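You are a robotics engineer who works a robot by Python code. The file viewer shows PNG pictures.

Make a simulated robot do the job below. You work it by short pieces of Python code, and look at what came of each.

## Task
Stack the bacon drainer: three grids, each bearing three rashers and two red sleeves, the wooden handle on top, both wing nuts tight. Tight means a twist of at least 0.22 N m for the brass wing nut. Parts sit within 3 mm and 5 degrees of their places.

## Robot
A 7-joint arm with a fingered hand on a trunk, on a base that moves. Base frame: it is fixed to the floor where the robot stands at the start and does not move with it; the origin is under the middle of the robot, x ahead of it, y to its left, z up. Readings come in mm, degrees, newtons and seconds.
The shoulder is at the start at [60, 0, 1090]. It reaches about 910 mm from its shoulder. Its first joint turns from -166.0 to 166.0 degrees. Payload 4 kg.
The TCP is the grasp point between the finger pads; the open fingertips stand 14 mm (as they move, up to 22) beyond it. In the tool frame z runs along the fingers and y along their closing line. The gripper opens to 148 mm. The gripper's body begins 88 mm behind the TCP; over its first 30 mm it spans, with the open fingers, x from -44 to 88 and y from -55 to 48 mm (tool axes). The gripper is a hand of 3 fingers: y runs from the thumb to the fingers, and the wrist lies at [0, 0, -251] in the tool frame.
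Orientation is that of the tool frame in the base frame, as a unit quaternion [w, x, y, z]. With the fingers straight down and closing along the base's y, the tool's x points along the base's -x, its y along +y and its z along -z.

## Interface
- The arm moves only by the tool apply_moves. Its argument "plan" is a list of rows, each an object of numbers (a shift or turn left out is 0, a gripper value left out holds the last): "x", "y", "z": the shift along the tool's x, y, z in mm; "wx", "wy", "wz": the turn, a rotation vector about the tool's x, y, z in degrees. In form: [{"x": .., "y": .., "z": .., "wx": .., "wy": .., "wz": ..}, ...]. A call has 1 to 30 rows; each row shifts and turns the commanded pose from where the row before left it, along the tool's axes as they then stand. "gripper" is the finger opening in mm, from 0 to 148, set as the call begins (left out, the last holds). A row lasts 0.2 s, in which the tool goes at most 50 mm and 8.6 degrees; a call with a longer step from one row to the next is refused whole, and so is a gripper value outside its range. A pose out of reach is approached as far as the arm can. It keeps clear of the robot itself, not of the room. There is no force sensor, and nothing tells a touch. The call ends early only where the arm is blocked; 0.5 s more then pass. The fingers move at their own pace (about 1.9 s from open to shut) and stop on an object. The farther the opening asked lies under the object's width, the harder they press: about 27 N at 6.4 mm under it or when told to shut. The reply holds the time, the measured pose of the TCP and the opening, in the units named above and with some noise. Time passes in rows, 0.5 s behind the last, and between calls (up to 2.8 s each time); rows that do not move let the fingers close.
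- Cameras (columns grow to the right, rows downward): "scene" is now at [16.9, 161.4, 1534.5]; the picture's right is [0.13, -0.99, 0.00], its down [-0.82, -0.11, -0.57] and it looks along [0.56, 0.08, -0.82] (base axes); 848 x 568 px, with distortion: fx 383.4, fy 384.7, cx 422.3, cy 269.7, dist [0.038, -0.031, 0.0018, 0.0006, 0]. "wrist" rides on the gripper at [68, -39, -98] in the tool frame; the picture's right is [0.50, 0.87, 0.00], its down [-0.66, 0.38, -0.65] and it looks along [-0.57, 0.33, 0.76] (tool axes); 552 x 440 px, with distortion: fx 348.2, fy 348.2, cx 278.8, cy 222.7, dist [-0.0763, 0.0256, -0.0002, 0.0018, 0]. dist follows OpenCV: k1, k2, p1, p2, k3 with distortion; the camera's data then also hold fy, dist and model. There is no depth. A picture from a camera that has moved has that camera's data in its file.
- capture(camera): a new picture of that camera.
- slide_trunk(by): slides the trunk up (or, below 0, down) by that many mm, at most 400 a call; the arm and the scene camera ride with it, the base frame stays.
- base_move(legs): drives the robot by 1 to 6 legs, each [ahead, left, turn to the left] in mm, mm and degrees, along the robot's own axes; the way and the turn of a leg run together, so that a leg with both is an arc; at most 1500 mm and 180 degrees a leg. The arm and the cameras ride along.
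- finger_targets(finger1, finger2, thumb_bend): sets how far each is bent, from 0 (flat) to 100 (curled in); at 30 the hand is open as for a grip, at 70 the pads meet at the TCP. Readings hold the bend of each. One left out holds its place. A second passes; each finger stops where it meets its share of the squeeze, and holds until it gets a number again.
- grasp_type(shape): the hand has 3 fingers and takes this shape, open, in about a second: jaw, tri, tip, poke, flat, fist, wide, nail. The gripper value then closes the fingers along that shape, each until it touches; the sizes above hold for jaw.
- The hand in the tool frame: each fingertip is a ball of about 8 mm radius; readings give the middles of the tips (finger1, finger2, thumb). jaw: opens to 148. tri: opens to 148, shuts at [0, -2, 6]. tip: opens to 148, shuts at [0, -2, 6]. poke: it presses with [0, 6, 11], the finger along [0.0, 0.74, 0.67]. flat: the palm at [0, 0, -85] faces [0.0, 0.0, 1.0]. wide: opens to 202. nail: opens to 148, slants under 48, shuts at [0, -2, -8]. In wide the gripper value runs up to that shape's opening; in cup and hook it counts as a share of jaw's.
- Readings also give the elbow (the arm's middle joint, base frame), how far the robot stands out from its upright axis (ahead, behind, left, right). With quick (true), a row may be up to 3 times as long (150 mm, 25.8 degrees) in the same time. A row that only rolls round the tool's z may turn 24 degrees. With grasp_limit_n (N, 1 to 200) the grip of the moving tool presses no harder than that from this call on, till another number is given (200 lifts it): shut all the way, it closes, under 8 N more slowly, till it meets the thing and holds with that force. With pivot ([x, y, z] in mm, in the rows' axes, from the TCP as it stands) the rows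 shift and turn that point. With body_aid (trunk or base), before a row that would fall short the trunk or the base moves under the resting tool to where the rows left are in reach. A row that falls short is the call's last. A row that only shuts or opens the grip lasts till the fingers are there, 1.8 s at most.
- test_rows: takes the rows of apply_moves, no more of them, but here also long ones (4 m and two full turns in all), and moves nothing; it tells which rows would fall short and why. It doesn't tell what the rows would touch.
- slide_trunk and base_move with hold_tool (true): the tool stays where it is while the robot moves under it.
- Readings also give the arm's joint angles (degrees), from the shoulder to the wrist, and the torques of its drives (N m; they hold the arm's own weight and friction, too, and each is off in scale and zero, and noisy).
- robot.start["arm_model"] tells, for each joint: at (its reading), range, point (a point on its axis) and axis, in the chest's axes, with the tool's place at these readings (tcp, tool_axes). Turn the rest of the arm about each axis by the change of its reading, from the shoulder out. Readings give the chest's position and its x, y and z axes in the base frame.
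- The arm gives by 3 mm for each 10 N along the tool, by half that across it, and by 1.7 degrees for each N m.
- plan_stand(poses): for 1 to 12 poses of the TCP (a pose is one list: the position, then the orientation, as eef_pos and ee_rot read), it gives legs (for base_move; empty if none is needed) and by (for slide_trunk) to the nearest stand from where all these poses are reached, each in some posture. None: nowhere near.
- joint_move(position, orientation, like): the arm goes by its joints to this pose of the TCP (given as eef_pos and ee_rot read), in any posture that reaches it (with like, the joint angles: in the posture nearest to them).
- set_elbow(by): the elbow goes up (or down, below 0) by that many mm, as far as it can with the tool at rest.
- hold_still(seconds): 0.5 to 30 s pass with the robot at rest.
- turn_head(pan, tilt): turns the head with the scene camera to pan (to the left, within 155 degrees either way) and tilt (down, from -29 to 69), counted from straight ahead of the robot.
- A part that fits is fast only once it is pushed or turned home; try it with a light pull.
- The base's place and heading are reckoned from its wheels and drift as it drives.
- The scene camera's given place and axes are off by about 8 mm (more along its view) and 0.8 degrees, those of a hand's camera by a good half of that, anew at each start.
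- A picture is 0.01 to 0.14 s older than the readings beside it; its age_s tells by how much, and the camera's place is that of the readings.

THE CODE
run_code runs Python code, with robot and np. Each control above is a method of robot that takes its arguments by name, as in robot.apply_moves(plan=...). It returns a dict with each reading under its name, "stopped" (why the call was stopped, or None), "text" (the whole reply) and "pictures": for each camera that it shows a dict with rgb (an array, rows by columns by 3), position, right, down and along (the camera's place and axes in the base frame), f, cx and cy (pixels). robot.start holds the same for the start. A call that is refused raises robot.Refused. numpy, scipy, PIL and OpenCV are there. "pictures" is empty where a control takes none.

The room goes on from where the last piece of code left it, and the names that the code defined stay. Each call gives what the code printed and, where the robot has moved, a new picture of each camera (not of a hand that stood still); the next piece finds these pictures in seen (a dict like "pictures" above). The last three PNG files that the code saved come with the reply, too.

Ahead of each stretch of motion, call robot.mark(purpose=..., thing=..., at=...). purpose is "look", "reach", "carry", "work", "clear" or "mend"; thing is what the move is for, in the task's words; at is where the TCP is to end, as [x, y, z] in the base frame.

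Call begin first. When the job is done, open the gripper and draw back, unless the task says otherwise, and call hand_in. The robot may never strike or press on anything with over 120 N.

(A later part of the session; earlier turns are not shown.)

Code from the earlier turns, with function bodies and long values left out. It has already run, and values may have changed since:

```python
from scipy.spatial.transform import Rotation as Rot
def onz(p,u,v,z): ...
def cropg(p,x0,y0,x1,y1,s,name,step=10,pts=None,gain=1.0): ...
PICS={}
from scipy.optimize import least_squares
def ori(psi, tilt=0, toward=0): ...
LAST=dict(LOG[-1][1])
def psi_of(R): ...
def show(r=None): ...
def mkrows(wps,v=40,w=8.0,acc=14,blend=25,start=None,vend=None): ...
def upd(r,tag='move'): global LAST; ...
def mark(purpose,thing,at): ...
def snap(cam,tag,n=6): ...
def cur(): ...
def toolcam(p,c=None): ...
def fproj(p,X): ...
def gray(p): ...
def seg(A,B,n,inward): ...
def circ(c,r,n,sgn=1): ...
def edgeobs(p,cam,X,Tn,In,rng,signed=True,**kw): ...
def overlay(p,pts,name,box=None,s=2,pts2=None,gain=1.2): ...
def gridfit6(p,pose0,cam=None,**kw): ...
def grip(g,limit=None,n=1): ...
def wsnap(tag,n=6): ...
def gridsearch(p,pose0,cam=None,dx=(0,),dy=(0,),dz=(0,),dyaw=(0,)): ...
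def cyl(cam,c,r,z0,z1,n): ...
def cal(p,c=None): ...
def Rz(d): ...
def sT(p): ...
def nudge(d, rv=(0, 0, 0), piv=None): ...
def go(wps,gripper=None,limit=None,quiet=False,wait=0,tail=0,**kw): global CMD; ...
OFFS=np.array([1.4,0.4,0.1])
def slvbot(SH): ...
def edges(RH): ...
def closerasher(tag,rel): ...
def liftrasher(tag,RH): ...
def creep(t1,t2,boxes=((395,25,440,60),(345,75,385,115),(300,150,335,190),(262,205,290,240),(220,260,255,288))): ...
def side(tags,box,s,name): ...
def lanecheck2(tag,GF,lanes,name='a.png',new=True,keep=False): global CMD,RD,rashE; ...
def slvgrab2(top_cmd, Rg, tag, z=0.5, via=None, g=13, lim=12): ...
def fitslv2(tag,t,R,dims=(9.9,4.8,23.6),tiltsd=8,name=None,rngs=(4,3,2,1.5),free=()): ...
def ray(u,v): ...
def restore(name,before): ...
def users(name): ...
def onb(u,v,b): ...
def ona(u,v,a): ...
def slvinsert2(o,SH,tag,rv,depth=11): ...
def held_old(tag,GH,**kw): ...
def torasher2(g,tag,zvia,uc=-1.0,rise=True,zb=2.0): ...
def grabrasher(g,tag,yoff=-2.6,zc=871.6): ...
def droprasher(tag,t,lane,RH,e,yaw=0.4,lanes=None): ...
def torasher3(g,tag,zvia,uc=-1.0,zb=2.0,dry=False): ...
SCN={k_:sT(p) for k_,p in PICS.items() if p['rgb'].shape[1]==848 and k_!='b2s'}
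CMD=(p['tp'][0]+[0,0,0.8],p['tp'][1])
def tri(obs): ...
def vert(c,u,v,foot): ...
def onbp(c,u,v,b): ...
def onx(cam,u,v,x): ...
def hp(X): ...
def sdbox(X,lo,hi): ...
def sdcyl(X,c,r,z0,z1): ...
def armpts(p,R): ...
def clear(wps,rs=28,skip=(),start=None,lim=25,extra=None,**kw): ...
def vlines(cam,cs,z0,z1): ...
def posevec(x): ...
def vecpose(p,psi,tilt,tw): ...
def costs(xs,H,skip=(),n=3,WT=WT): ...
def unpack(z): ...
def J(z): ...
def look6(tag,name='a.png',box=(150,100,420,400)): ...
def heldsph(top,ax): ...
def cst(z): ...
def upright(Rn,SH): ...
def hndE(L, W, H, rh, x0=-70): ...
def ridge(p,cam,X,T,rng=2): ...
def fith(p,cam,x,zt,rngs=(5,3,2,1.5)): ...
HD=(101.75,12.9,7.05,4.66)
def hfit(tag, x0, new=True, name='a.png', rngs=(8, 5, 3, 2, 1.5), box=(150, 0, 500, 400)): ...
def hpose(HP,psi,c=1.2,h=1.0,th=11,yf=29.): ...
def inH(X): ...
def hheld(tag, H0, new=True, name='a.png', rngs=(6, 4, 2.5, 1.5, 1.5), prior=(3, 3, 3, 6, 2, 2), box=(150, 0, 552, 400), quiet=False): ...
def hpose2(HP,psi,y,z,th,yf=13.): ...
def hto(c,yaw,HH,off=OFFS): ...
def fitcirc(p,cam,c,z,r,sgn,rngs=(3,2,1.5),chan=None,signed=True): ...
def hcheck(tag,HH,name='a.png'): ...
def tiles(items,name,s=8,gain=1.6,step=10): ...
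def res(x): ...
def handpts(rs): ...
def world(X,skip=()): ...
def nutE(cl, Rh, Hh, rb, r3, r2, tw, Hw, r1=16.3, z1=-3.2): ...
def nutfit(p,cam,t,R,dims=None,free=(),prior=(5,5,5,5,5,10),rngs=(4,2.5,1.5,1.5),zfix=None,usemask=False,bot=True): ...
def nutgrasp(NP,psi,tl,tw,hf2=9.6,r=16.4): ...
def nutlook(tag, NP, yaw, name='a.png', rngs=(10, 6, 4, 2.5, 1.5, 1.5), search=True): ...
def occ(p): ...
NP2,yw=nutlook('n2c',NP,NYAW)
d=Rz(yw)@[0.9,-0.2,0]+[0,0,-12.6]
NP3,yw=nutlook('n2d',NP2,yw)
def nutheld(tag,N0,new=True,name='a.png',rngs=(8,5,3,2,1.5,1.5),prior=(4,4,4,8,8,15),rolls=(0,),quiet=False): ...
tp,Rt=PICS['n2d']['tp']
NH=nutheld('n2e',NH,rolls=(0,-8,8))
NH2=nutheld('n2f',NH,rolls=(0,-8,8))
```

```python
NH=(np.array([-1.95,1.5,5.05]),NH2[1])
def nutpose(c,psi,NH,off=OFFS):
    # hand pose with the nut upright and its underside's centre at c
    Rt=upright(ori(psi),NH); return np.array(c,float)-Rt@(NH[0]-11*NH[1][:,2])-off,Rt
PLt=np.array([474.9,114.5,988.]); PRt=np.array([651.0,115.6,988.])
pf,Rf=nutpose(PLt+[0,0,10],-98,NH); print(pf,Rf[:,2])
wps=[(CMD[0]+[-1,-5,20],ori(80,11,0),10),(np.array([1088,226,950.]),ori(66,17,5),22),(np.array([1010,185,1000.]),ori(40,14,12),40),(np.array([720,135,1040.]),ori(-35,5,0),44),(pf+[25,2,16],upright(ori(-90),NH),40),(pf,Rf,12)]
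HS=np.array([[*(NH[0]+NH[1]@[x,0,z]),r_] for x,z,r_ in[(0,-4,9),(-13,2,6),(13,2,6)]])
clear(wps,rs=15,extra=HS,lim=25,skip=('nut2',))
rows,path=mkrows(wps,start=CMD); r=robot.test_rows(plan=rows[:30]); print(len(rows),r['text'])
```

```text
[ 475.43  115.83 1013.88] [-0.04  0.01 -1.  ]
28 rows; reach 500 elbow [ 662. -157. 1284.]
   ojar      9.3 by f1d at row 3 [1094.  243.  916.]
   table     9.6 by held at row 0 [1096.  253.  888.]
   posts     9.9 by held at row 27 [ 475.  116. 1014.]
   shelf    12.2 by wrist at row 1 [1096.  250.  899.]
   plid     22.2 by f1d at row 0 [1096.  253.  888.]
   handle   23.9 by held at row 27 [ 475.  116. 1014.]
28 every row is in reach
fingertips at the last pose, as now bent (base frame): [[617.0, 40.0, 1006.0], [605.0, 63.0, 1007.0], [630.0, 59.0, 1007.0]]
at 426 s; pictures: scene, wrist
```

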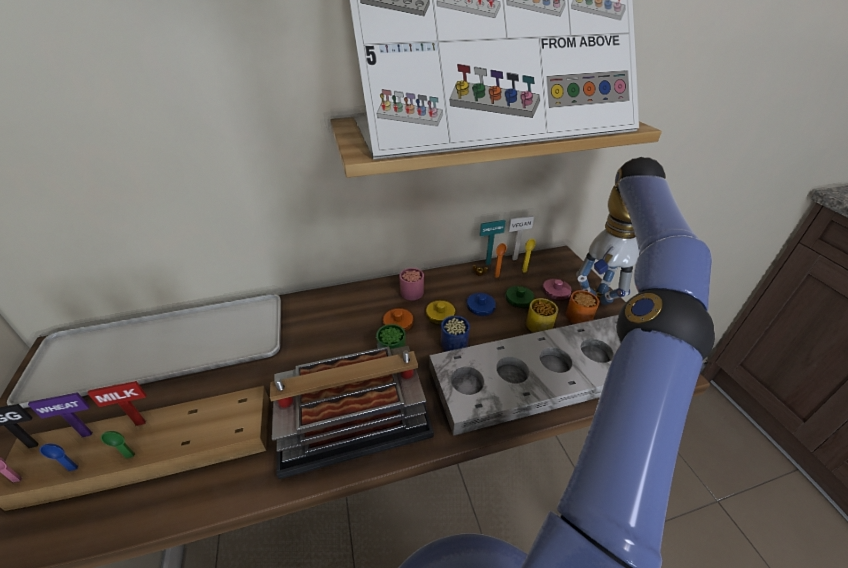

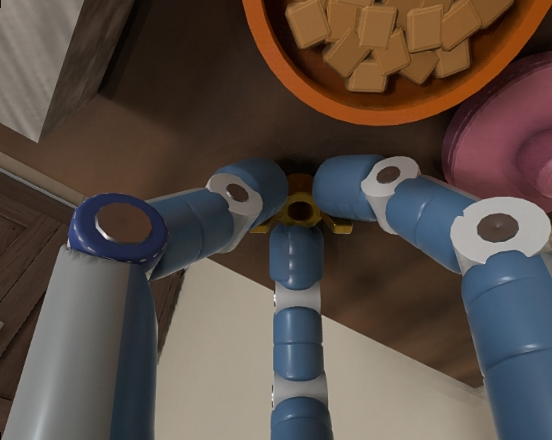

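```python
r=go(wps,tail=1); print(LAST["joints allow a turn about the tool's z of"])
NH3=nutheld('n2g',NH)
p=PICS['n2g']; cropg(p,200,20,400,250,5,'b.png',step=20,gain=1.3)
ps=snap('scene','n2gs',10); SCN['n2gs']=sT(ps); uv=fproj(SCN['n2gs'],PLt[None])[0].astype(int); cropg(ps,uv[0]-35,uv[1]-40,uv[0]+35,uv[1]+30,12,'c.png',step=5,gain=1.3)
```

```text
t 431.6 T [ 476.36  114.69 1010.7 ] psi -98.07 zax [-0.0391, 0.0083, -0.9992] gap 16.9 stop None
   q [-147.3, -33.0, -83.5, 94.8, -32.3, 87.4, -123.4] tq [1.03, 9.45, 6.77, -5.94, -0.06, -0.11, -0.04] elbow [ 768.25  -44.27 1233.6 ] tips [[12.1, 6.9, 3.5], [-13.4, 8.0, 5.5], [0.0, -13.9, 5.3]]
   rows 29 camTCP [ 476.81  113.96 1009.13] err [ 1.37 -1.87 -4.75] rot err [ 0.15 -0.25  0.02]
[320.0, -70.0]
nut in tool [-2.71  2.27  5.35] axis in tool [-0.022, 0.016, -1.0] | table [ 474.24  111.37 1003.86] lean [ 1.08 -1.56] yaw 125.5 {'n': 61, 'med': 0.22, 'sd': array([0.25, 0.23, 0.41, 0.44, 1.07, 1.02])}
   tips in nut frame [[-10.9, -11.1, 1.6], [-0.1, 12.1, 0.2], [13.1, -9.9, -0.3]]
at 432 s; pictures: scene, wrist, a.png, b.png, c.png
```

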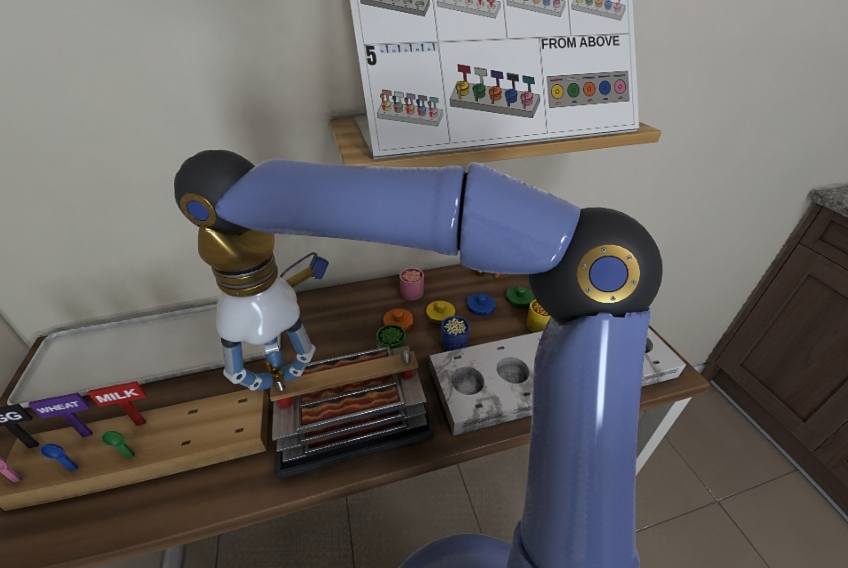

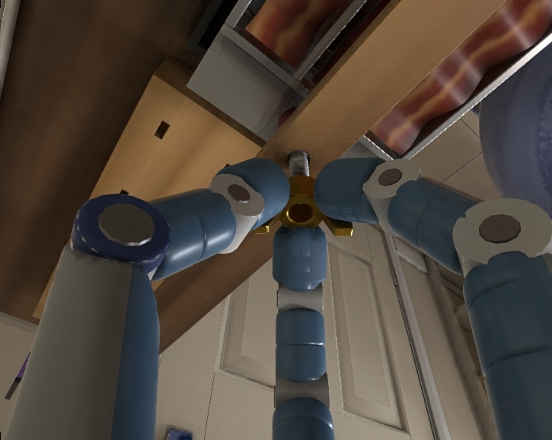

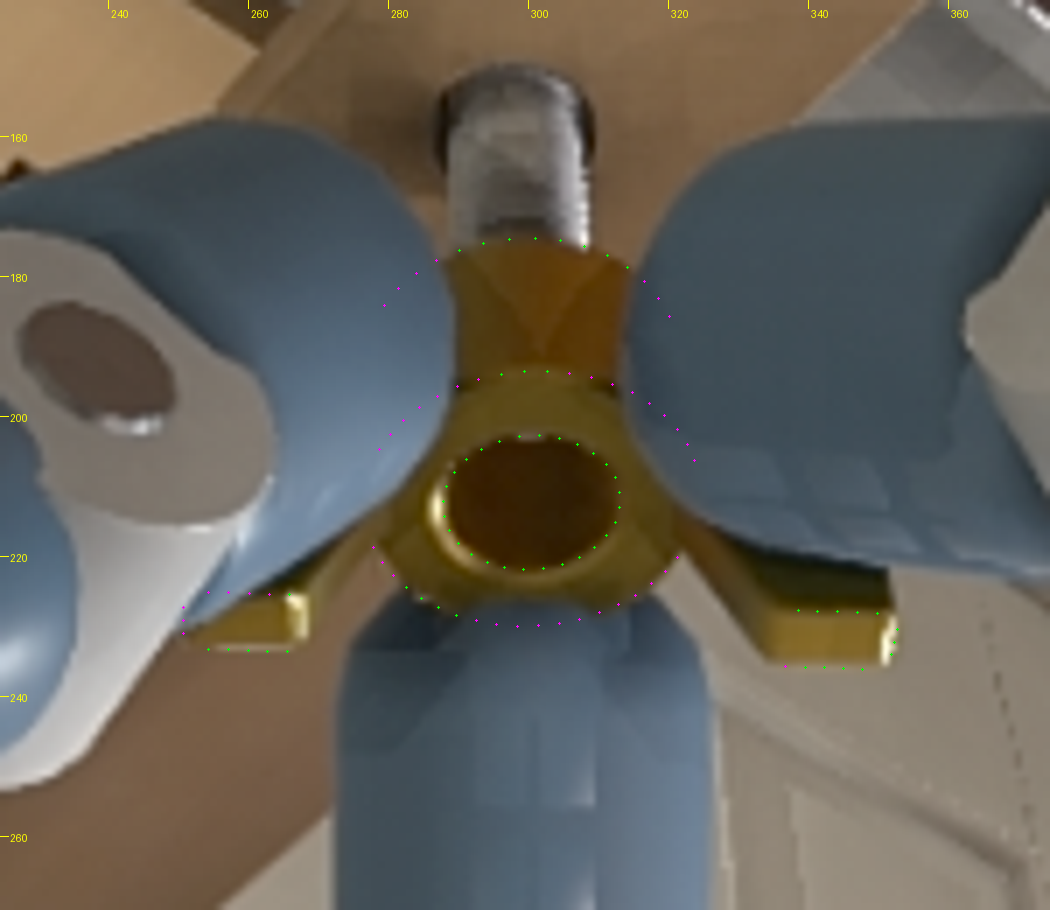

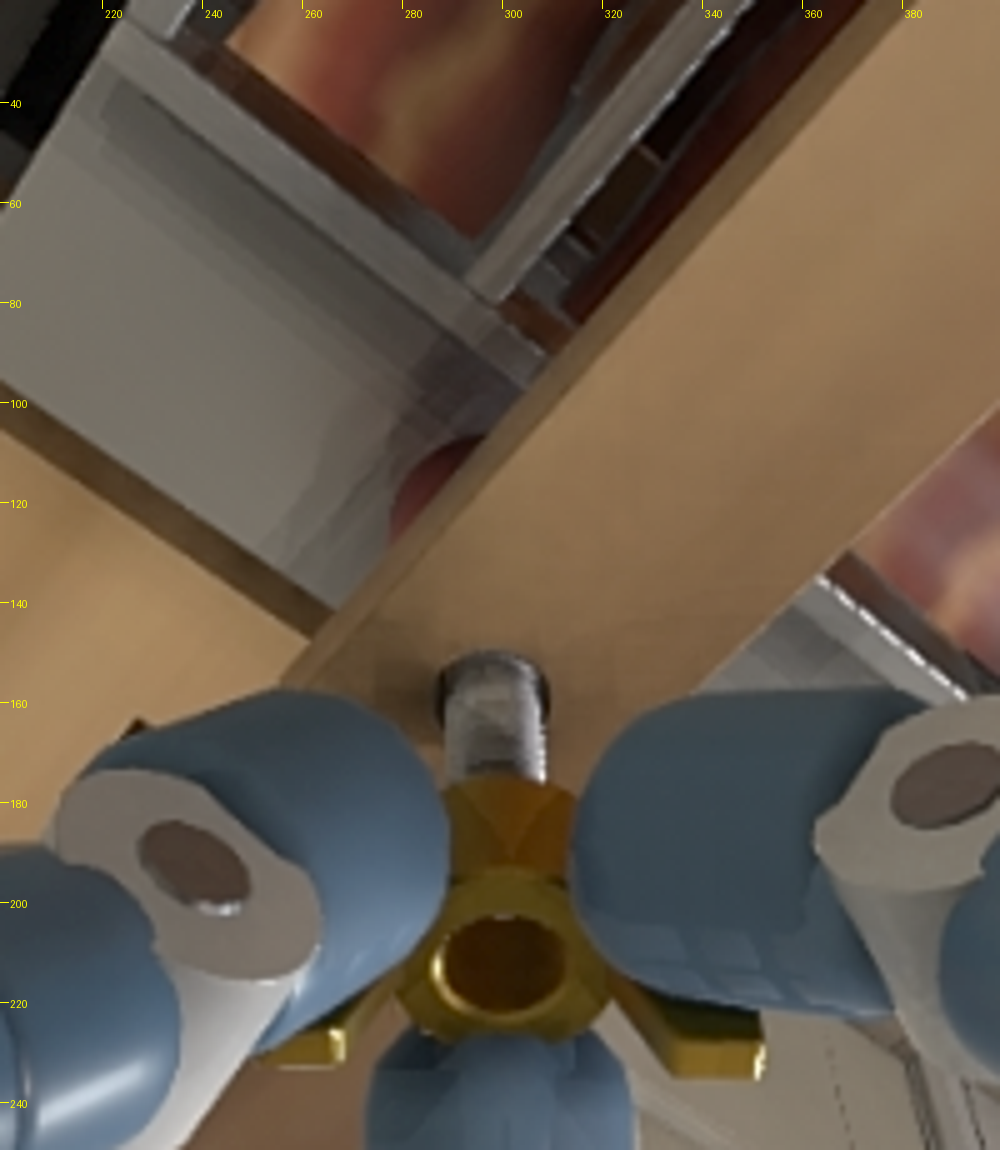

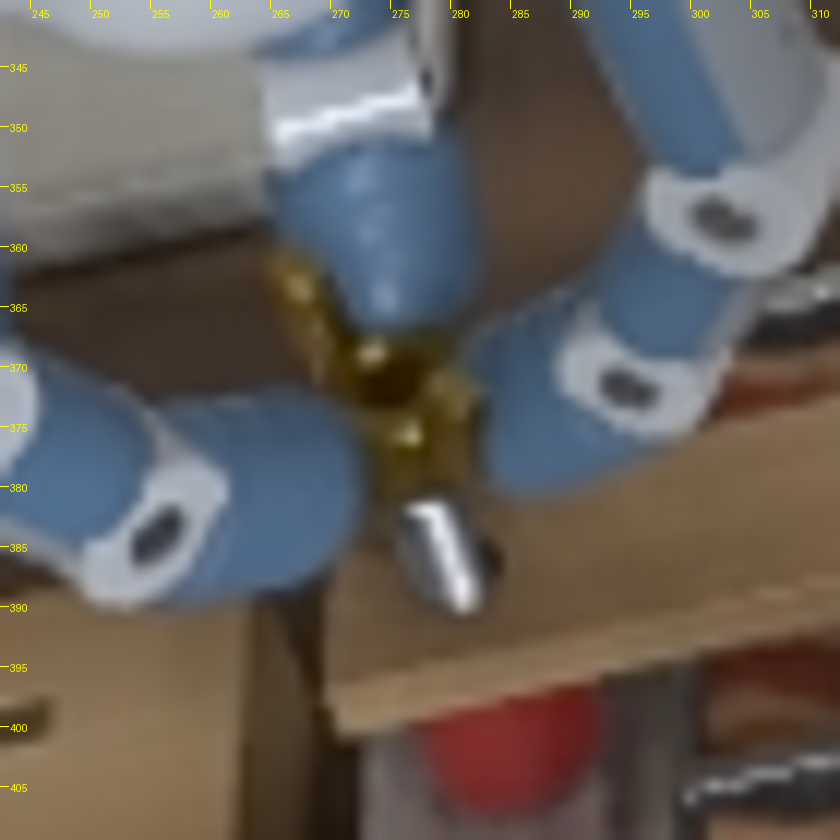

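```python
def postfit(tag,side,name='a.png',guess=None):
    # returns the post's axis (a,b) and the handle's top z in the picture's table frame
    p=PICS[tag]; cam=cal(p); gray(p); occ(p)
    t,R=gridsearch(p,(np.array([563.0,114.5,937.5]) if guess is None else guess,Rz(0.35)),dx=(-3,-1.5,0,1.5,3),dy=np.arange(-4,4.1,1),dz=(-2,0,2))
    t,R,info=gridfit6(p,(t,R),rngs=(4,3,2,1.5),prior=np.array([3,3,2,.15,.15,1])); c=(t+R@[88*side,0,0])[:2]+[0.3,-0.45]; zh=t[2]+32.8; c_g=c.copy()
    L,W,H,rh=HD; sb=1 if cam['position'][1]>c[1] else -1; x=np.array([*c,zh,0.3])
    Eo=np.vstack([seg((-side*90,-sb*W,0),(side*12,-sb*W,0),40,(0,sb,0)),seg((-side*90,sb*W,-H),(side*12,sb*W,-H),40,(0,-sb,0))])
    for rng in(4,2,1.5):
        Rr=Rz(x[3]); q,n,ok=edgeobs(p,cam,Eo[:,:3]@Rr.T+x[:3],Eo[:,3:6]@Rr.T,Eo[:,6:]@Rr.T,rng,False,minc=2)
        so=least_squares(lambda y:np.r_[(((fproj(cam,Eo[:,:3]@Rz(y[3]).T+y[:3])-q)*n).sum(1))[ok]/.4,(y[0]-c_g[0])/.1,(y[2]-zh)/1],x,loss='cauchy'); x=so.x
    print('grid',t,info['n'],'post by grid',c_g,'handle z %.2f / by edges %.2f (b %.2f, n %d)'%(zh,x[2],x[1],ok.sum()))
    return c_g,zh,x
c_g,zh,xh=postfit('n2g',-1)
p=PICS['n2g']; cam=cal(p); tp,Rt=p['tp']
E=np.vstack([circ((*c_g,zh),4,24),circ((*c_g,zh),4.66,30),cyl(cam,c_g,4,zh,zh+16,10),circ((*c_g,zh+17),3.2,20)])
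nb=tp+Rt@(NH3[0]-11*NH3[1][:,2]); print('nut bottom',nb,'by the earlier fit',tp+Rt@(NH[0]-11*NH[1][:,2]))
overlay(p,fproj(cam,E[:,:3]),'a.png',(270,135,330,200),14,gain=1.3)
```

```text
grid [561.2  112.32 937.94] 77 post by grid [473.51 111.37] handle z 970.74 / by edges 971.49 (b 112.62, n 49)
nut bottom [474.03 111.67 992.86] by the earlier fit [474.94 112.27 993.14]
at 432 s; pictures: a.png
```

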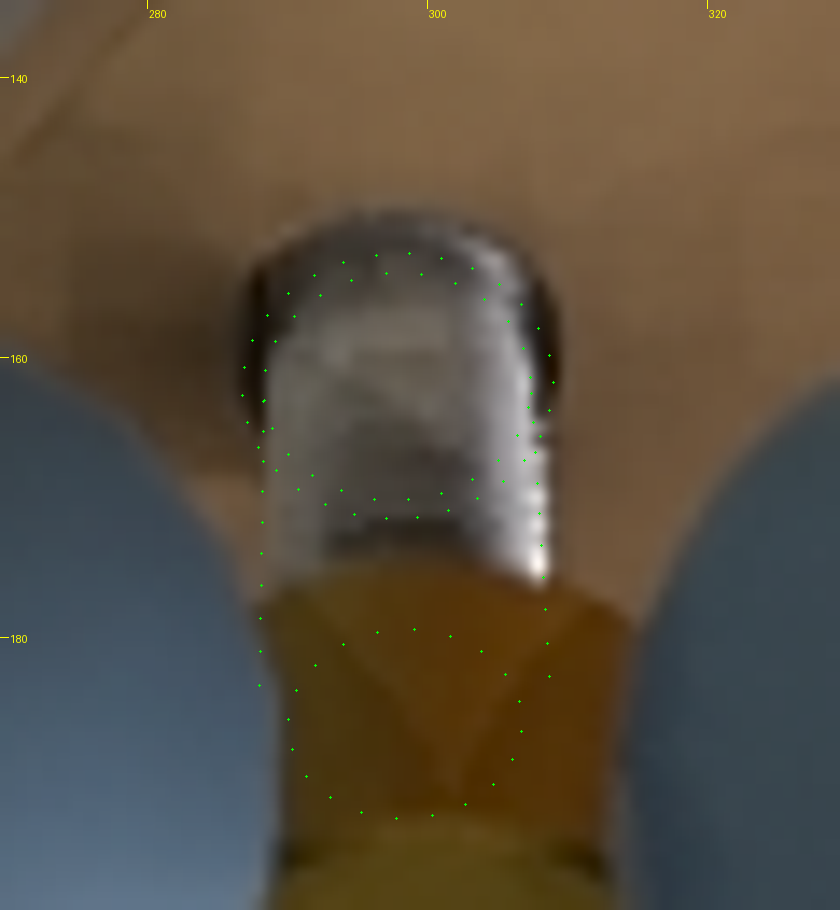

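```python
def postfit2(tag,side,x0,name='a.png',zsd=1.5):
    p=PICS[tag]; cam=cal(p); gray(p); occ(p); L,W,H,rh=HD; x=np.array(x0,float); sb=1 if cam['position'][1]>x[1] else -1
    d=x[:2]-cam['position'][:2]; d/=np.linalg.norm(d); pz=np.array([-d[1],d[0]])
    C=circ((0,0,0),rh,48); C=C[C[:,:2]@d<0.15*rh]
    Eo=np.vstack([seg((-side*90,-sb*W,0),(side*12,-sb*W,0),40,(0,sb,0)),seg((-side*90,sb*W,-H),(side*12,sb*W,-H),40,(0,-sb,0)),C]); Rg=seg((-side*90,sb*(W-.3),-.3),(side*5,sb*(W-.3),-.3),30,(0,1,0))
    def free_(uv): ui=np.clip(uv.round().astype(int),0,[551,439]); return ~p['occ'][ui[:,1],ui[:,0]]
    for rng in(4,2.5,1.5,1.5):
        Rr=Rz(x[3]); q,n,ok=edgeobs(p,cam,Eo[:,:3]@Rr.T+x[:3],Eo[:,3:6]@Rr.T,Eo[:,6:]@Rr.T,rng,False,minc=2,usemask=False); ok&=free_(q)
        so=least_squares(lambda y:np.r_[(((fproj(cam,Eo[:,:3]@Rz(y[3]).T+y[:3])-q)*n).sum(1))[ok]/.4,(y[2]-x0[2])/zsd],x,loss='cauchy'); x=so.x
    sd=np.sqrt(np.diag(np.linalg.inv(so.jac.T@so.jac))); c=x[:2].copy(); uvE=fproj(cam,Eo[:,:3]@Rz(x[3]).T+x[:3])[ok]
    for rng in(3,2,1.5):
        E=cyl(cam,c,4,x[2]+4,x[2]+9,8); q,n,ok2=edgeobs(p,cam,E[:,:3],E[:,3:6],E[:,6:],rng,False,minc=2,usemask=False)
        s2=least_squares(lambda y:np.r_[(((fproj(cam,cyl(cam,c+y[0]*pz,4+y[1],x[2]+4,x[2]+9,8)[:,:3])-q)*n).sum(1))[ok2]/.4,y[1]/.15],[0,0],loss='cauchy'); c=c+s2.x[0]*pz
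    print('hole',x,'sd',sd,'n',ok.sum(),'med %.2f'%(np.median(np.abs(so.fun))*.4),'| post',c,'lateral to hole %.2f'%((c-x[:2])@pz),'view dir',d)
    if name:
        E=np.vstack([cyl(cam,c,4,x[2],x[2]+16,10),circ((*c,x[2]+17),3.2,20)]); m=fproj(cam,np.array([[*c,x[2]+8]]))[0].astype(int)
        overlay(p,uvE,name,(m[0]-50,m[1]-50,m[0]+50,m[1]+50),9,pts2=fproj(cam,E[:,:3]),gain=1.3)
    return np.r_[c,x[2]+17],d,x
PT,dv,xh=postfit2('n2g',-1,(475.0,112.7,971.2,0.3))
print('post top - nut bottom',PT-nb,'radial %.2f'%((PT-nb)[:2]@dv))
c2=SCN['n2gs']; X=onz(c2,275.0,371.0,PT[2]+ (nb[2]-PT[2])+11); print('scene: bore',X,'post at handle',onz(c2,279.8,387,971.2))
```

```text
hole [474.62 112.6  971.24   0.17] sd [0.16 0.09 0.27 0.06] n 70 med 0.10 | post [474.84 112.35] lateral to hole 0.34 view dir [-0.75 -0.66]
post top - nut bottom [ 0.81  0.67 -4.62] radial -1.05
scene: bore [ 473.52  117.63 1003.86] post at handle [472.55 116.49 971.2 ]
at 432 s; pictures: a.png
```

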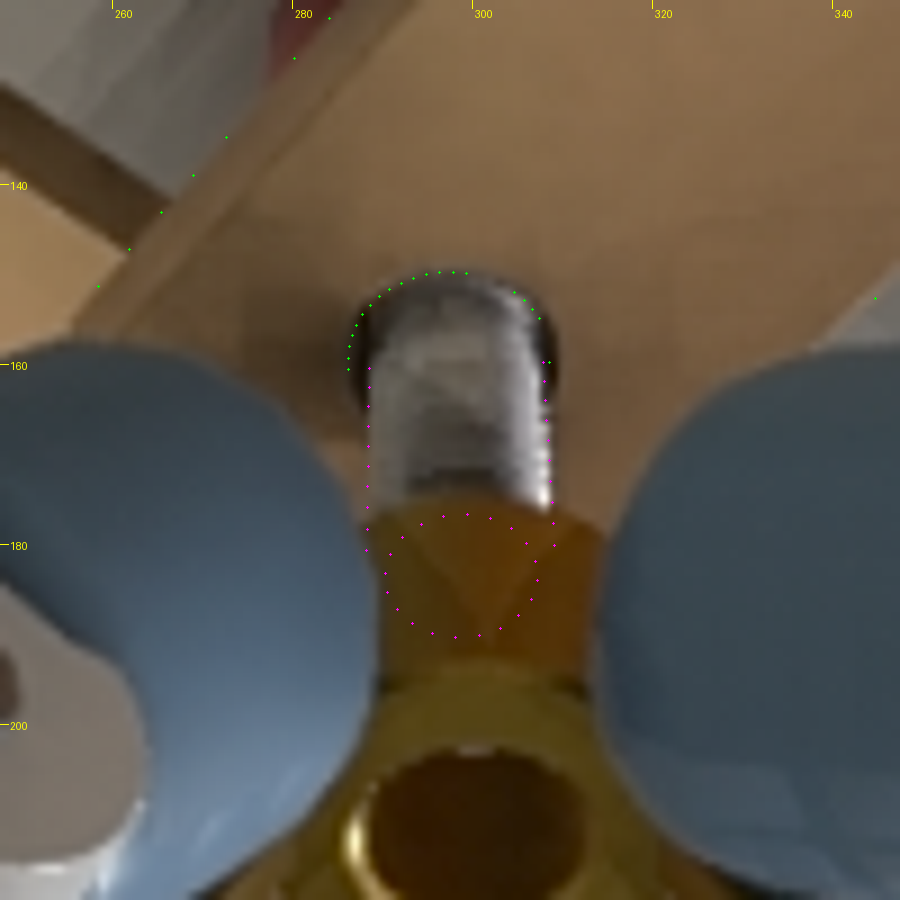

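```python
pv=NH3[0]-11*NH3[1][:,2]; rv=(-0.8,-0.5,0)
r=go([(*nudge((0.2,0.3,-2),rv,pv),2),(*nudge((0.2,0.3,-7.5),rv,pv),2)],blend=6,tail=1)
NH4=nutheld('n2h',NH3,name='b.png')
p=PICS['n2h']; tp,Rt=p['tp']; nb=tp+Rt@(NH4[0]-11*NH4[1][:,2])
PT,dv,xh=postfit2('n2h',-1,xh); print('post top - nut bottom',PT-nb)
```

```text
t 433.0 T [ 475.78  115.58 1004.2 ] psi -97.98 zax [-0.0344, -0.0061, -0.9994] gap 17.1 stop None
   q [-148.1, -33.6, -84.4, 95.1, -32.3, 87.3, -123.3] tq [0.17, 8.91, 5.85, -6.06, -0.06, 0.02, 0.02] elbow [ 767.87  -40.83 1231.3 ] tips [[12.1, 6.9, 3.5], [-13.4, 8.0, 5.5], [0.0, -13.9, 5.3]]
   rows 6 camTCP [ 476.82  114.2  1003.57] err [ 1.33 -2.16 -2.8 ] rot err [0.05 0.05 0.04]
nut in tool [-2.78  2.15  5.25] axis in tool [-0.007, 0.014, -1.0] | table [474.19 111.64 998.43] lean [ 1.69 -0.44] yaw 125.6 {'n': 60, 'med': 0.18, 'sd': array([0.25, 0.23, 0.4 , 0.44, 0.99, 0.92])}
   tips in nut frame [[-11.1, -11.0, 1.7], [-0.3, 12.1, -0.1], [12.9, -9.9, -0.3]]
hole [474.07 112.95 971.52   0.16] sd [0.16 0.09 0.25 0.07] n 72 med 0.13 | post [474.53 112.45] lateral to hole 0.68 view dir [-0.74 -0.67]
post top - nut bottom [0.66 0.73 1.09]
at 433 s; pictures: scene, wrist, b.png, a.png
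```

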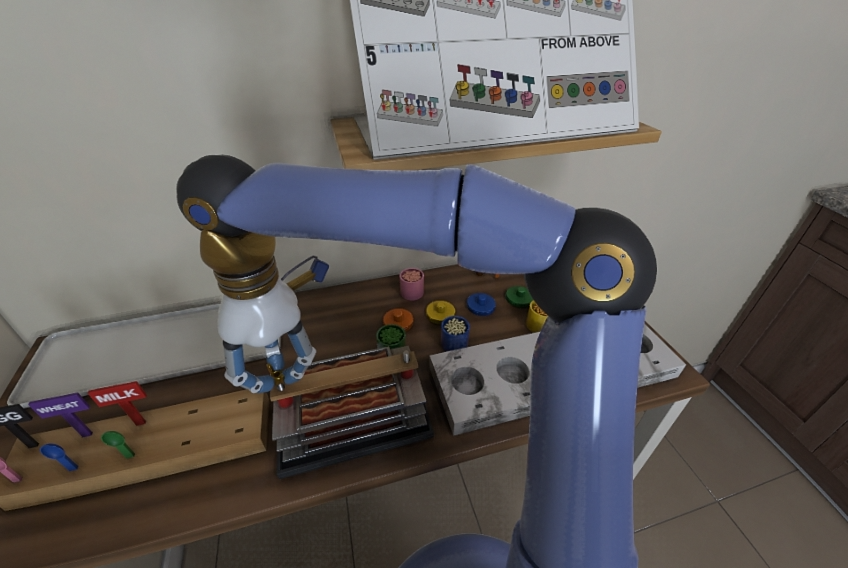

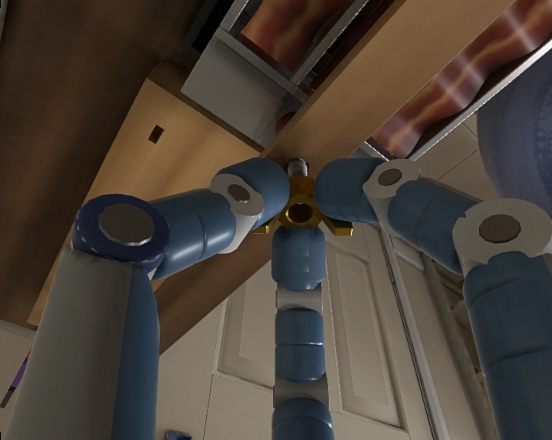

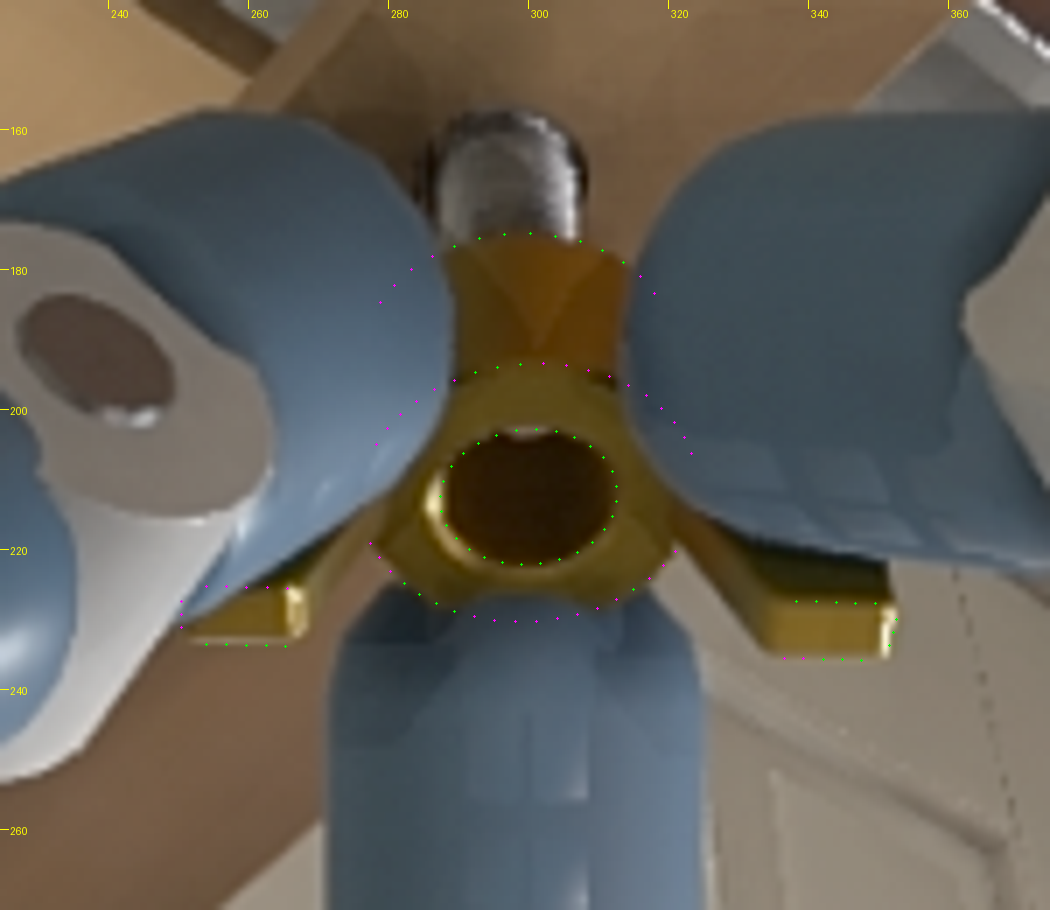

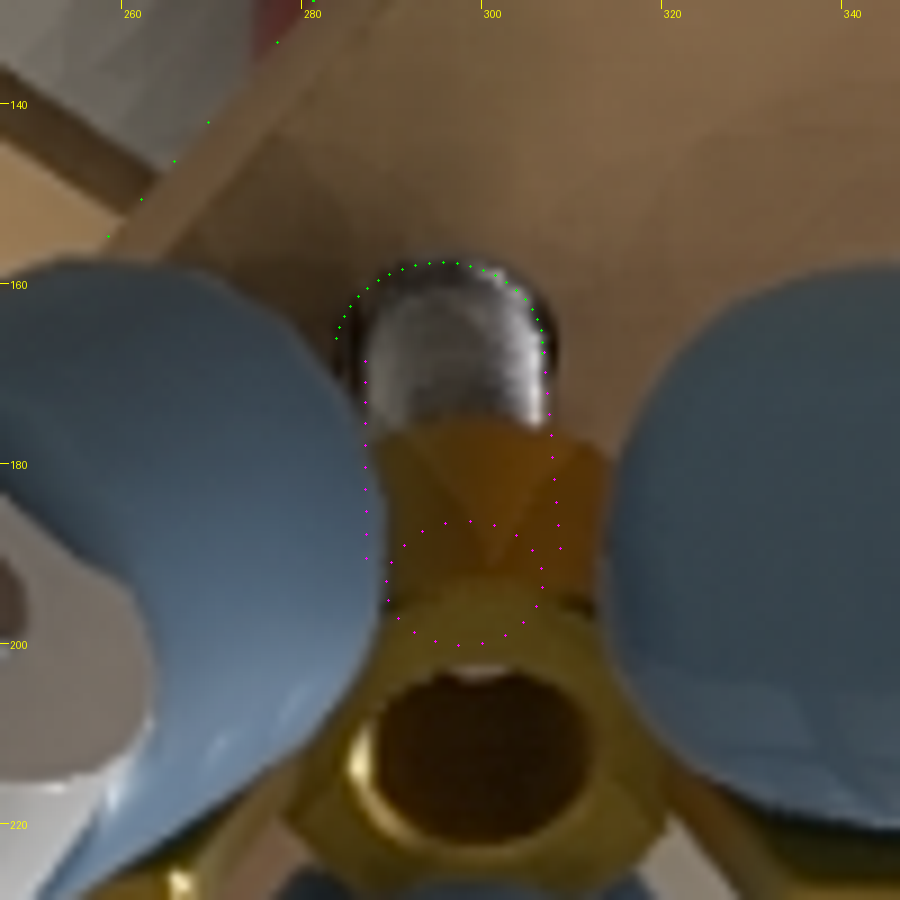

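```python
PV=np.array([-2.3,1.8,10.])
def screw(deg,dz=0,piv=None,step=8.0,gripper=None,limit=None,tail=1,wait=0,quiet=False,ease=True):
    # roll about the tool's z through piv, sinking by dz
    global CMD
    piv=PV if piv is None else np.array(piv,float); n=int(np.ceil(abs(deg)/step-1e-9)); w=np.ones(n)
    if ease and step>9 and n>2: w=np.r_[0.5,np.ones(n-1),0.5]
    w=w/w.sum(); rows=[{'x':0}]*wait+[({'wz':round(float(deg*k),3),'z':round(float(dz*k),3)} if dz else {'wz':round(float(deg*k),3)}) for k in w]+[{'x':0}]*tail
    a={'plan':rows}
    if np.abs(piv[:2]).max()>0: a['pivot']=[float(piv[0]),float(piv[1]),0.]
    if gripper is not None: a['gripper']=float(gripper)
    if limit: a['grasp_limit_n']=limit
    r=upd(robot.apply_moves(**a)); p0,Rm=CMD; q=np.array([piv[0],piv[1],0]); Rn=Rm@Rot.from_euler('z',deg,degrees=True).as_matrix(); CMD=(p0+Rm@q-Rn@q+dz*Rm[:,2],Rn)
    if r['stopped']: print('STOPPED',r['text']); CMD=cur()
    if not quiet: show(); print('   turn left',r["joints allow a turn about the tool's z of"],'CMD',CMD[0])
    return r
mark('work','wing nut',CMD[0]+[0,0,-15])
c=CMD[0]+CMD[1]@PV; wps=[]
for k in range(1,5):
    s=k/4; Rk=Rot.from_rotvec(Rot.from_matrix(CMD[1]@ori(psi_of(CMD[1])).T).as_rotvec()*max(0,1-2*s)).as_matrix()@ori(-98+90*s); wps.append((c+[0,0,-1.5*min(1,2*s)-0.3*s]-Rk@PV,Rk,10))
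r=go(wps,blend=8,tail=1,w=8)
NH5=nutheld('n2i',NH4,name='b.png')
p=PICS['n2i']; cropg(p,200,60,400,250,5,'a.png',step=20,gain=1.3)
```

```text
t 436.0 T [ 476.23  110.57 1002.4 ] psi -8.05 zax [0.0, 0.0, -1.0] gap 16.6 stop None
   q [-153.4, -15.0, -106.2, 95.6, -14.5, 80.2, -49.6] tq [1.03, 6.68, 3.21, -6.51, -0.06, 0.34, -0.05] elbow [ 714.19 -112.39 1271.8 ] tips [[12.8, 7.9, 4.6], [-13.4, 8.0, 5.5], [0.1, -13.1, 4.6]]
   rows 13 camTCP [ 476.4   111.83 1000.49] err [ 1.17 -0.31 -4.17] rot err [ 0.22  0.18 -0.03]
nut in tool [-2.8   2.59  5.88] axis in tool [0.036, -0.025, -0.999] | table [473.43 114.27 994.63] lean [ 1.89 -2.05] yaw 36.3 {'n': 59, 'med': 0.16, 'sd': array([0.28, 0.22, 0.45, 0.42, 1.12, 0.95])}
   tips in nut frame [[-12.1, -11.1, 1.7], [0.3, 11.9, -0.1], [12.4, -9.9, 1.8]]
at 436 s; pictures: scene, wrist, b.png, a.png
```

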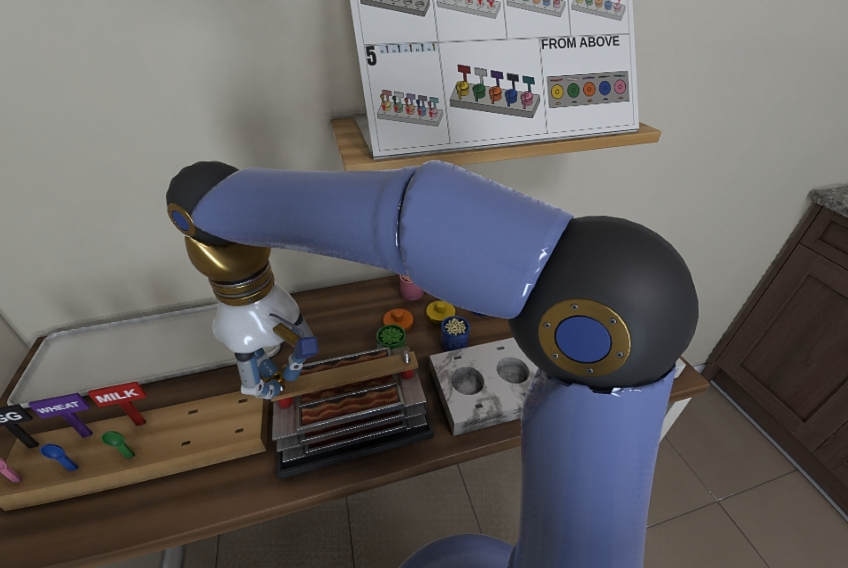

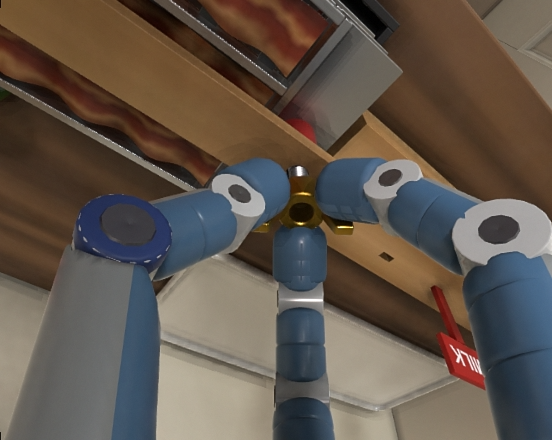

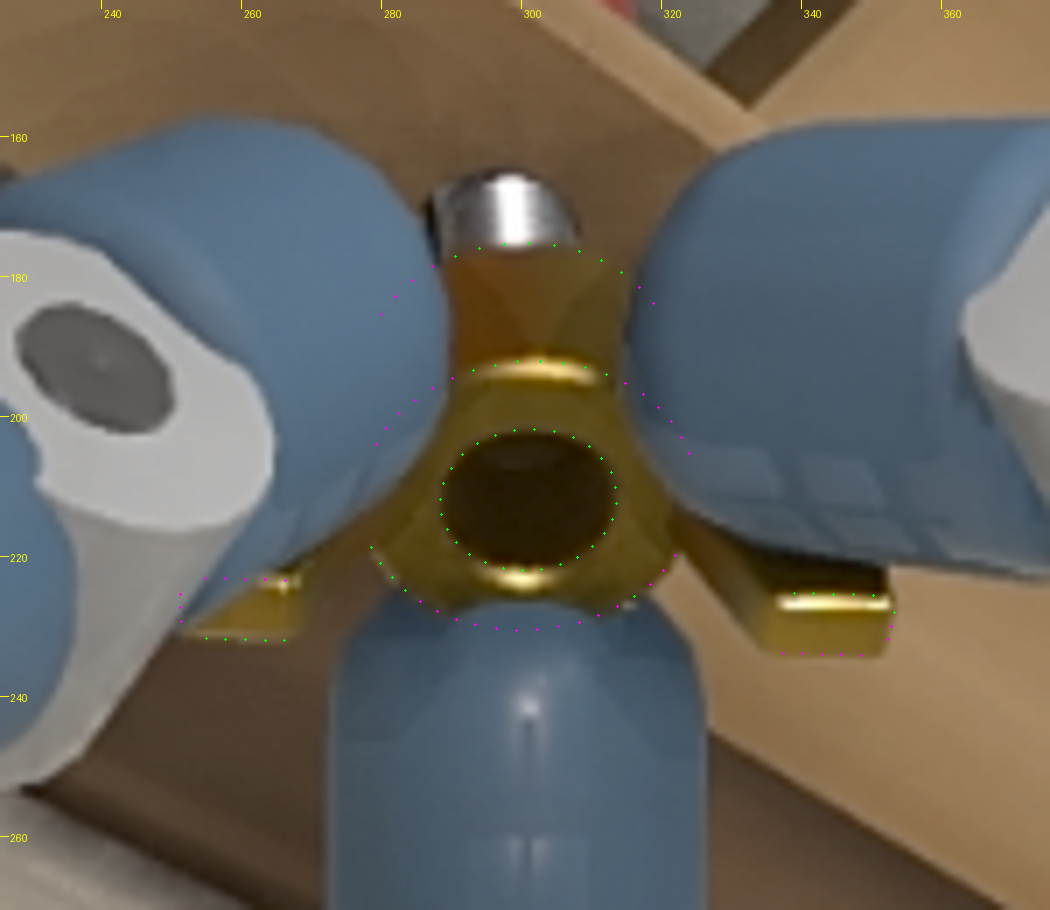

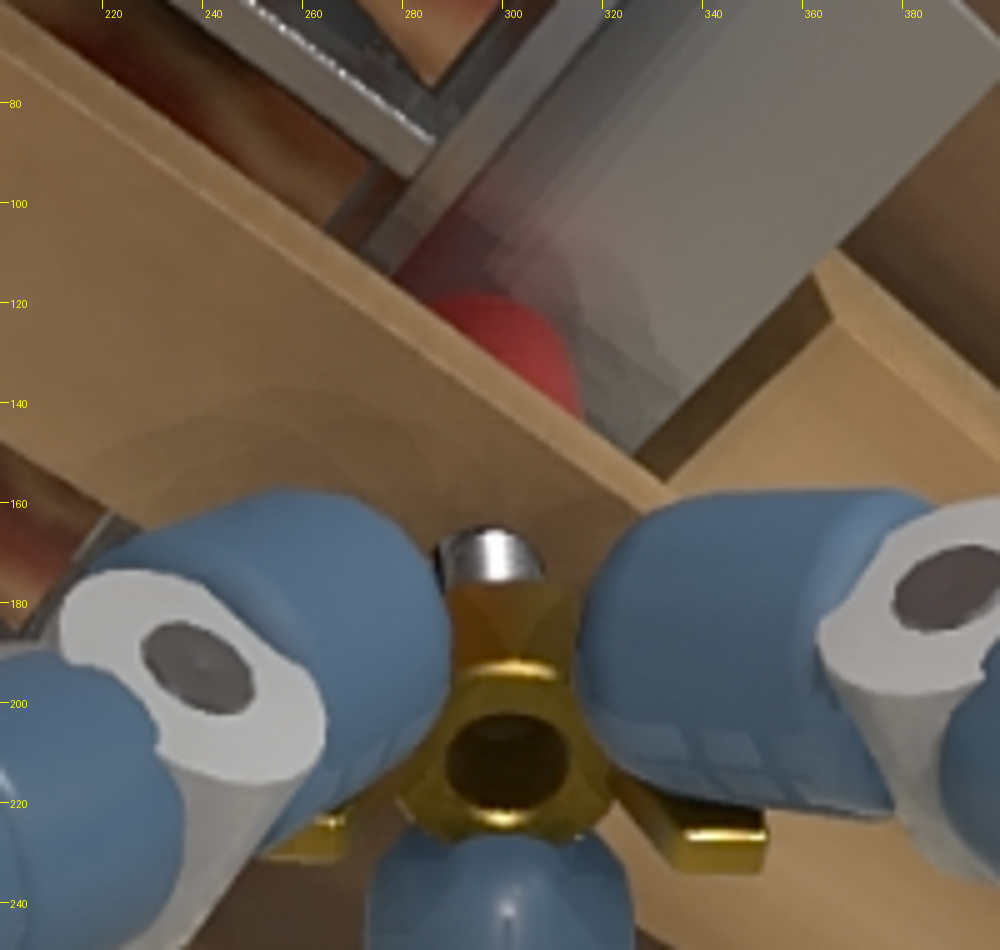

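```python
def nuth(tag,NHg,side,xh,name=None):
    N_=nutheld(tag,NHg,name='b.png' if name else None); p=PICS[tag]; tp,Rt=p['tp']; nb=tp+Rt@(N_[0]-11*N_[1][:,2])
    PT,dv,x=postfit2(tag,side,xh,name=name); print('gap nut-handle %.2f'%(nb[2]-x[2]),'offset',(PT-nb)[:2]); return N_,x
NH5,xh=nuth('n2i',NH5,-1,(474.3,114.3,971.2,0.2),name='a.png')
```

```text
nut in tool [-2.78  2.57  5.86] axis in tool [0.034, -0.027, -0.999] | table [473.45 114.25 994.65] lean [ 1.97 -1.96] yaw 36.4 {'n': 59, 'med': 0.15, 'sd': array([0.29, 0.22, 0.45, 0.43, 1.15, 0.97])}
   tips in nut frame [[-12.1, -11.1, 1.6], [0.3, 11.9, -0.2], [12.4, -9.9, 1.8]]
hole [473.14 115.22 970.46   0.23] sd [0.17 0.08 0.19 0.05] n 77 med 0.05 | post [472.56 114.68] lateral to hole 0.80 view dir [-0.69  0.73]
gap nut-handle 13.21 offset [-0.51  0.05]
at 436 s; pictures: b.png, a.png
```

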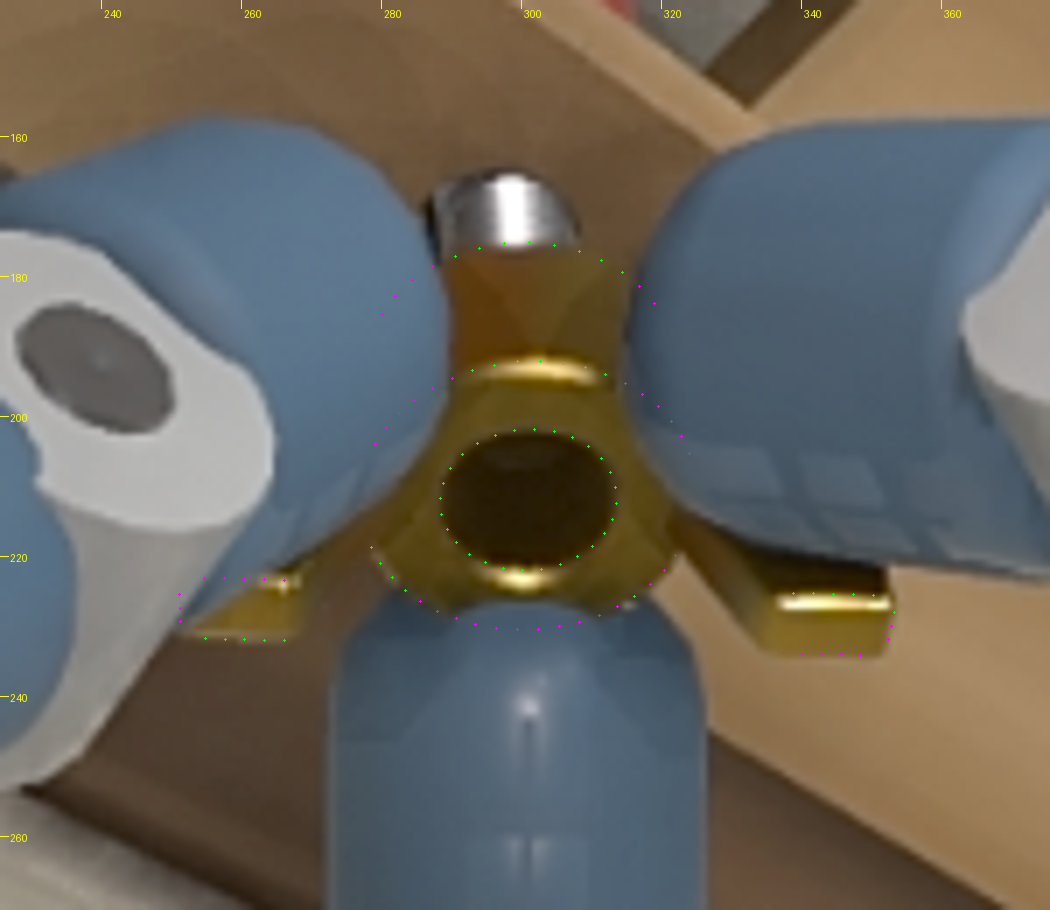

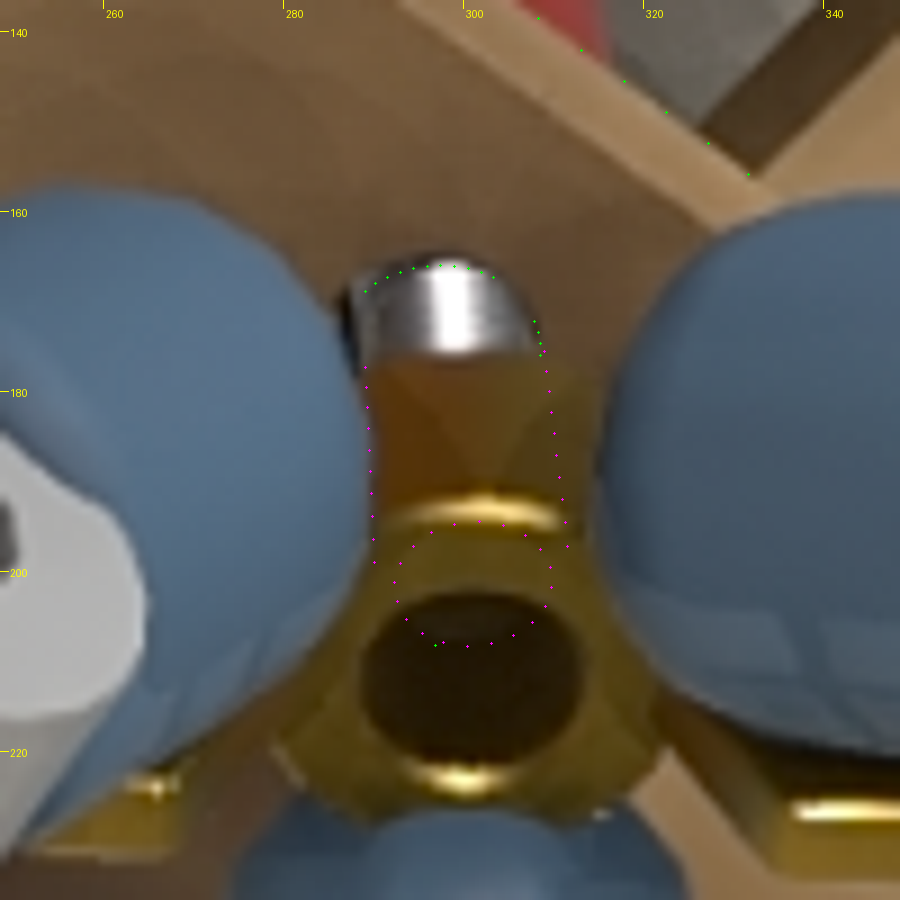

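```python
print(LAST["joints allow a turn about the tool's z of"])
try: r=screw(204,dz=2.0,step=17)
except robot.Refused as e: print('refused',e); r=screw(204,dz=2.0,step=8.5)
NH6,xh=nuth('n2j',NH5,-1,(474.3,114.3,971.0,0.2),name='a.png')
```

```text
[220.0, -160.0]
t 438.9 T [472.45 115.91 999.  ] psi -164.15 zax [-0.0025, -0.0014, -1.0] gap 16.4 stop None
   q [-158.4, -14.6, -112.1, 94.7, -13.5, 80.0, 153.0] tq [0.32, 7.38, 2.66, -7.57, -0.26, -0.02, -0.05] elbow [ 705.77 -111.66 1272.3 ] tips [[12.5, 6.4, 6.1], [-13.4, 8.0, 5.5], [-0.1, -14.1, 4.4]]
   turn left [20.0, -360.0] CMD [ 472.03  116.88 1002.66]
nut in tool [-2.93  1.92  5.54] axis in tool [-0.032, -0.036, -0.999] | table [474.63 112.6  993.23] lean [-2.32 -0.97] yaw -166.2 {'n': 56, 'med': 0.19, 'sd': array([0.23, 0.19, 0.37, 0.46, 0.79, 0.82])}
   tips in nut frame [[-11.5, -11.2, -1.2], [-0.1, 12.1, 0.2], [12.5, -10.4, 1.6]]
hole [475.17 113.52 970.32   0.13] sd [0.18 0.31 0.6  0.06] n 49 med 0.08 | post [475.3  113.57] lateral to hole 0.15 view dir [ 0.34 -0.94]
gap nut-handle 11.93 offset [0.23 0.78]
at 439 s; pictures: scene, wrist, b.png, a.png
```

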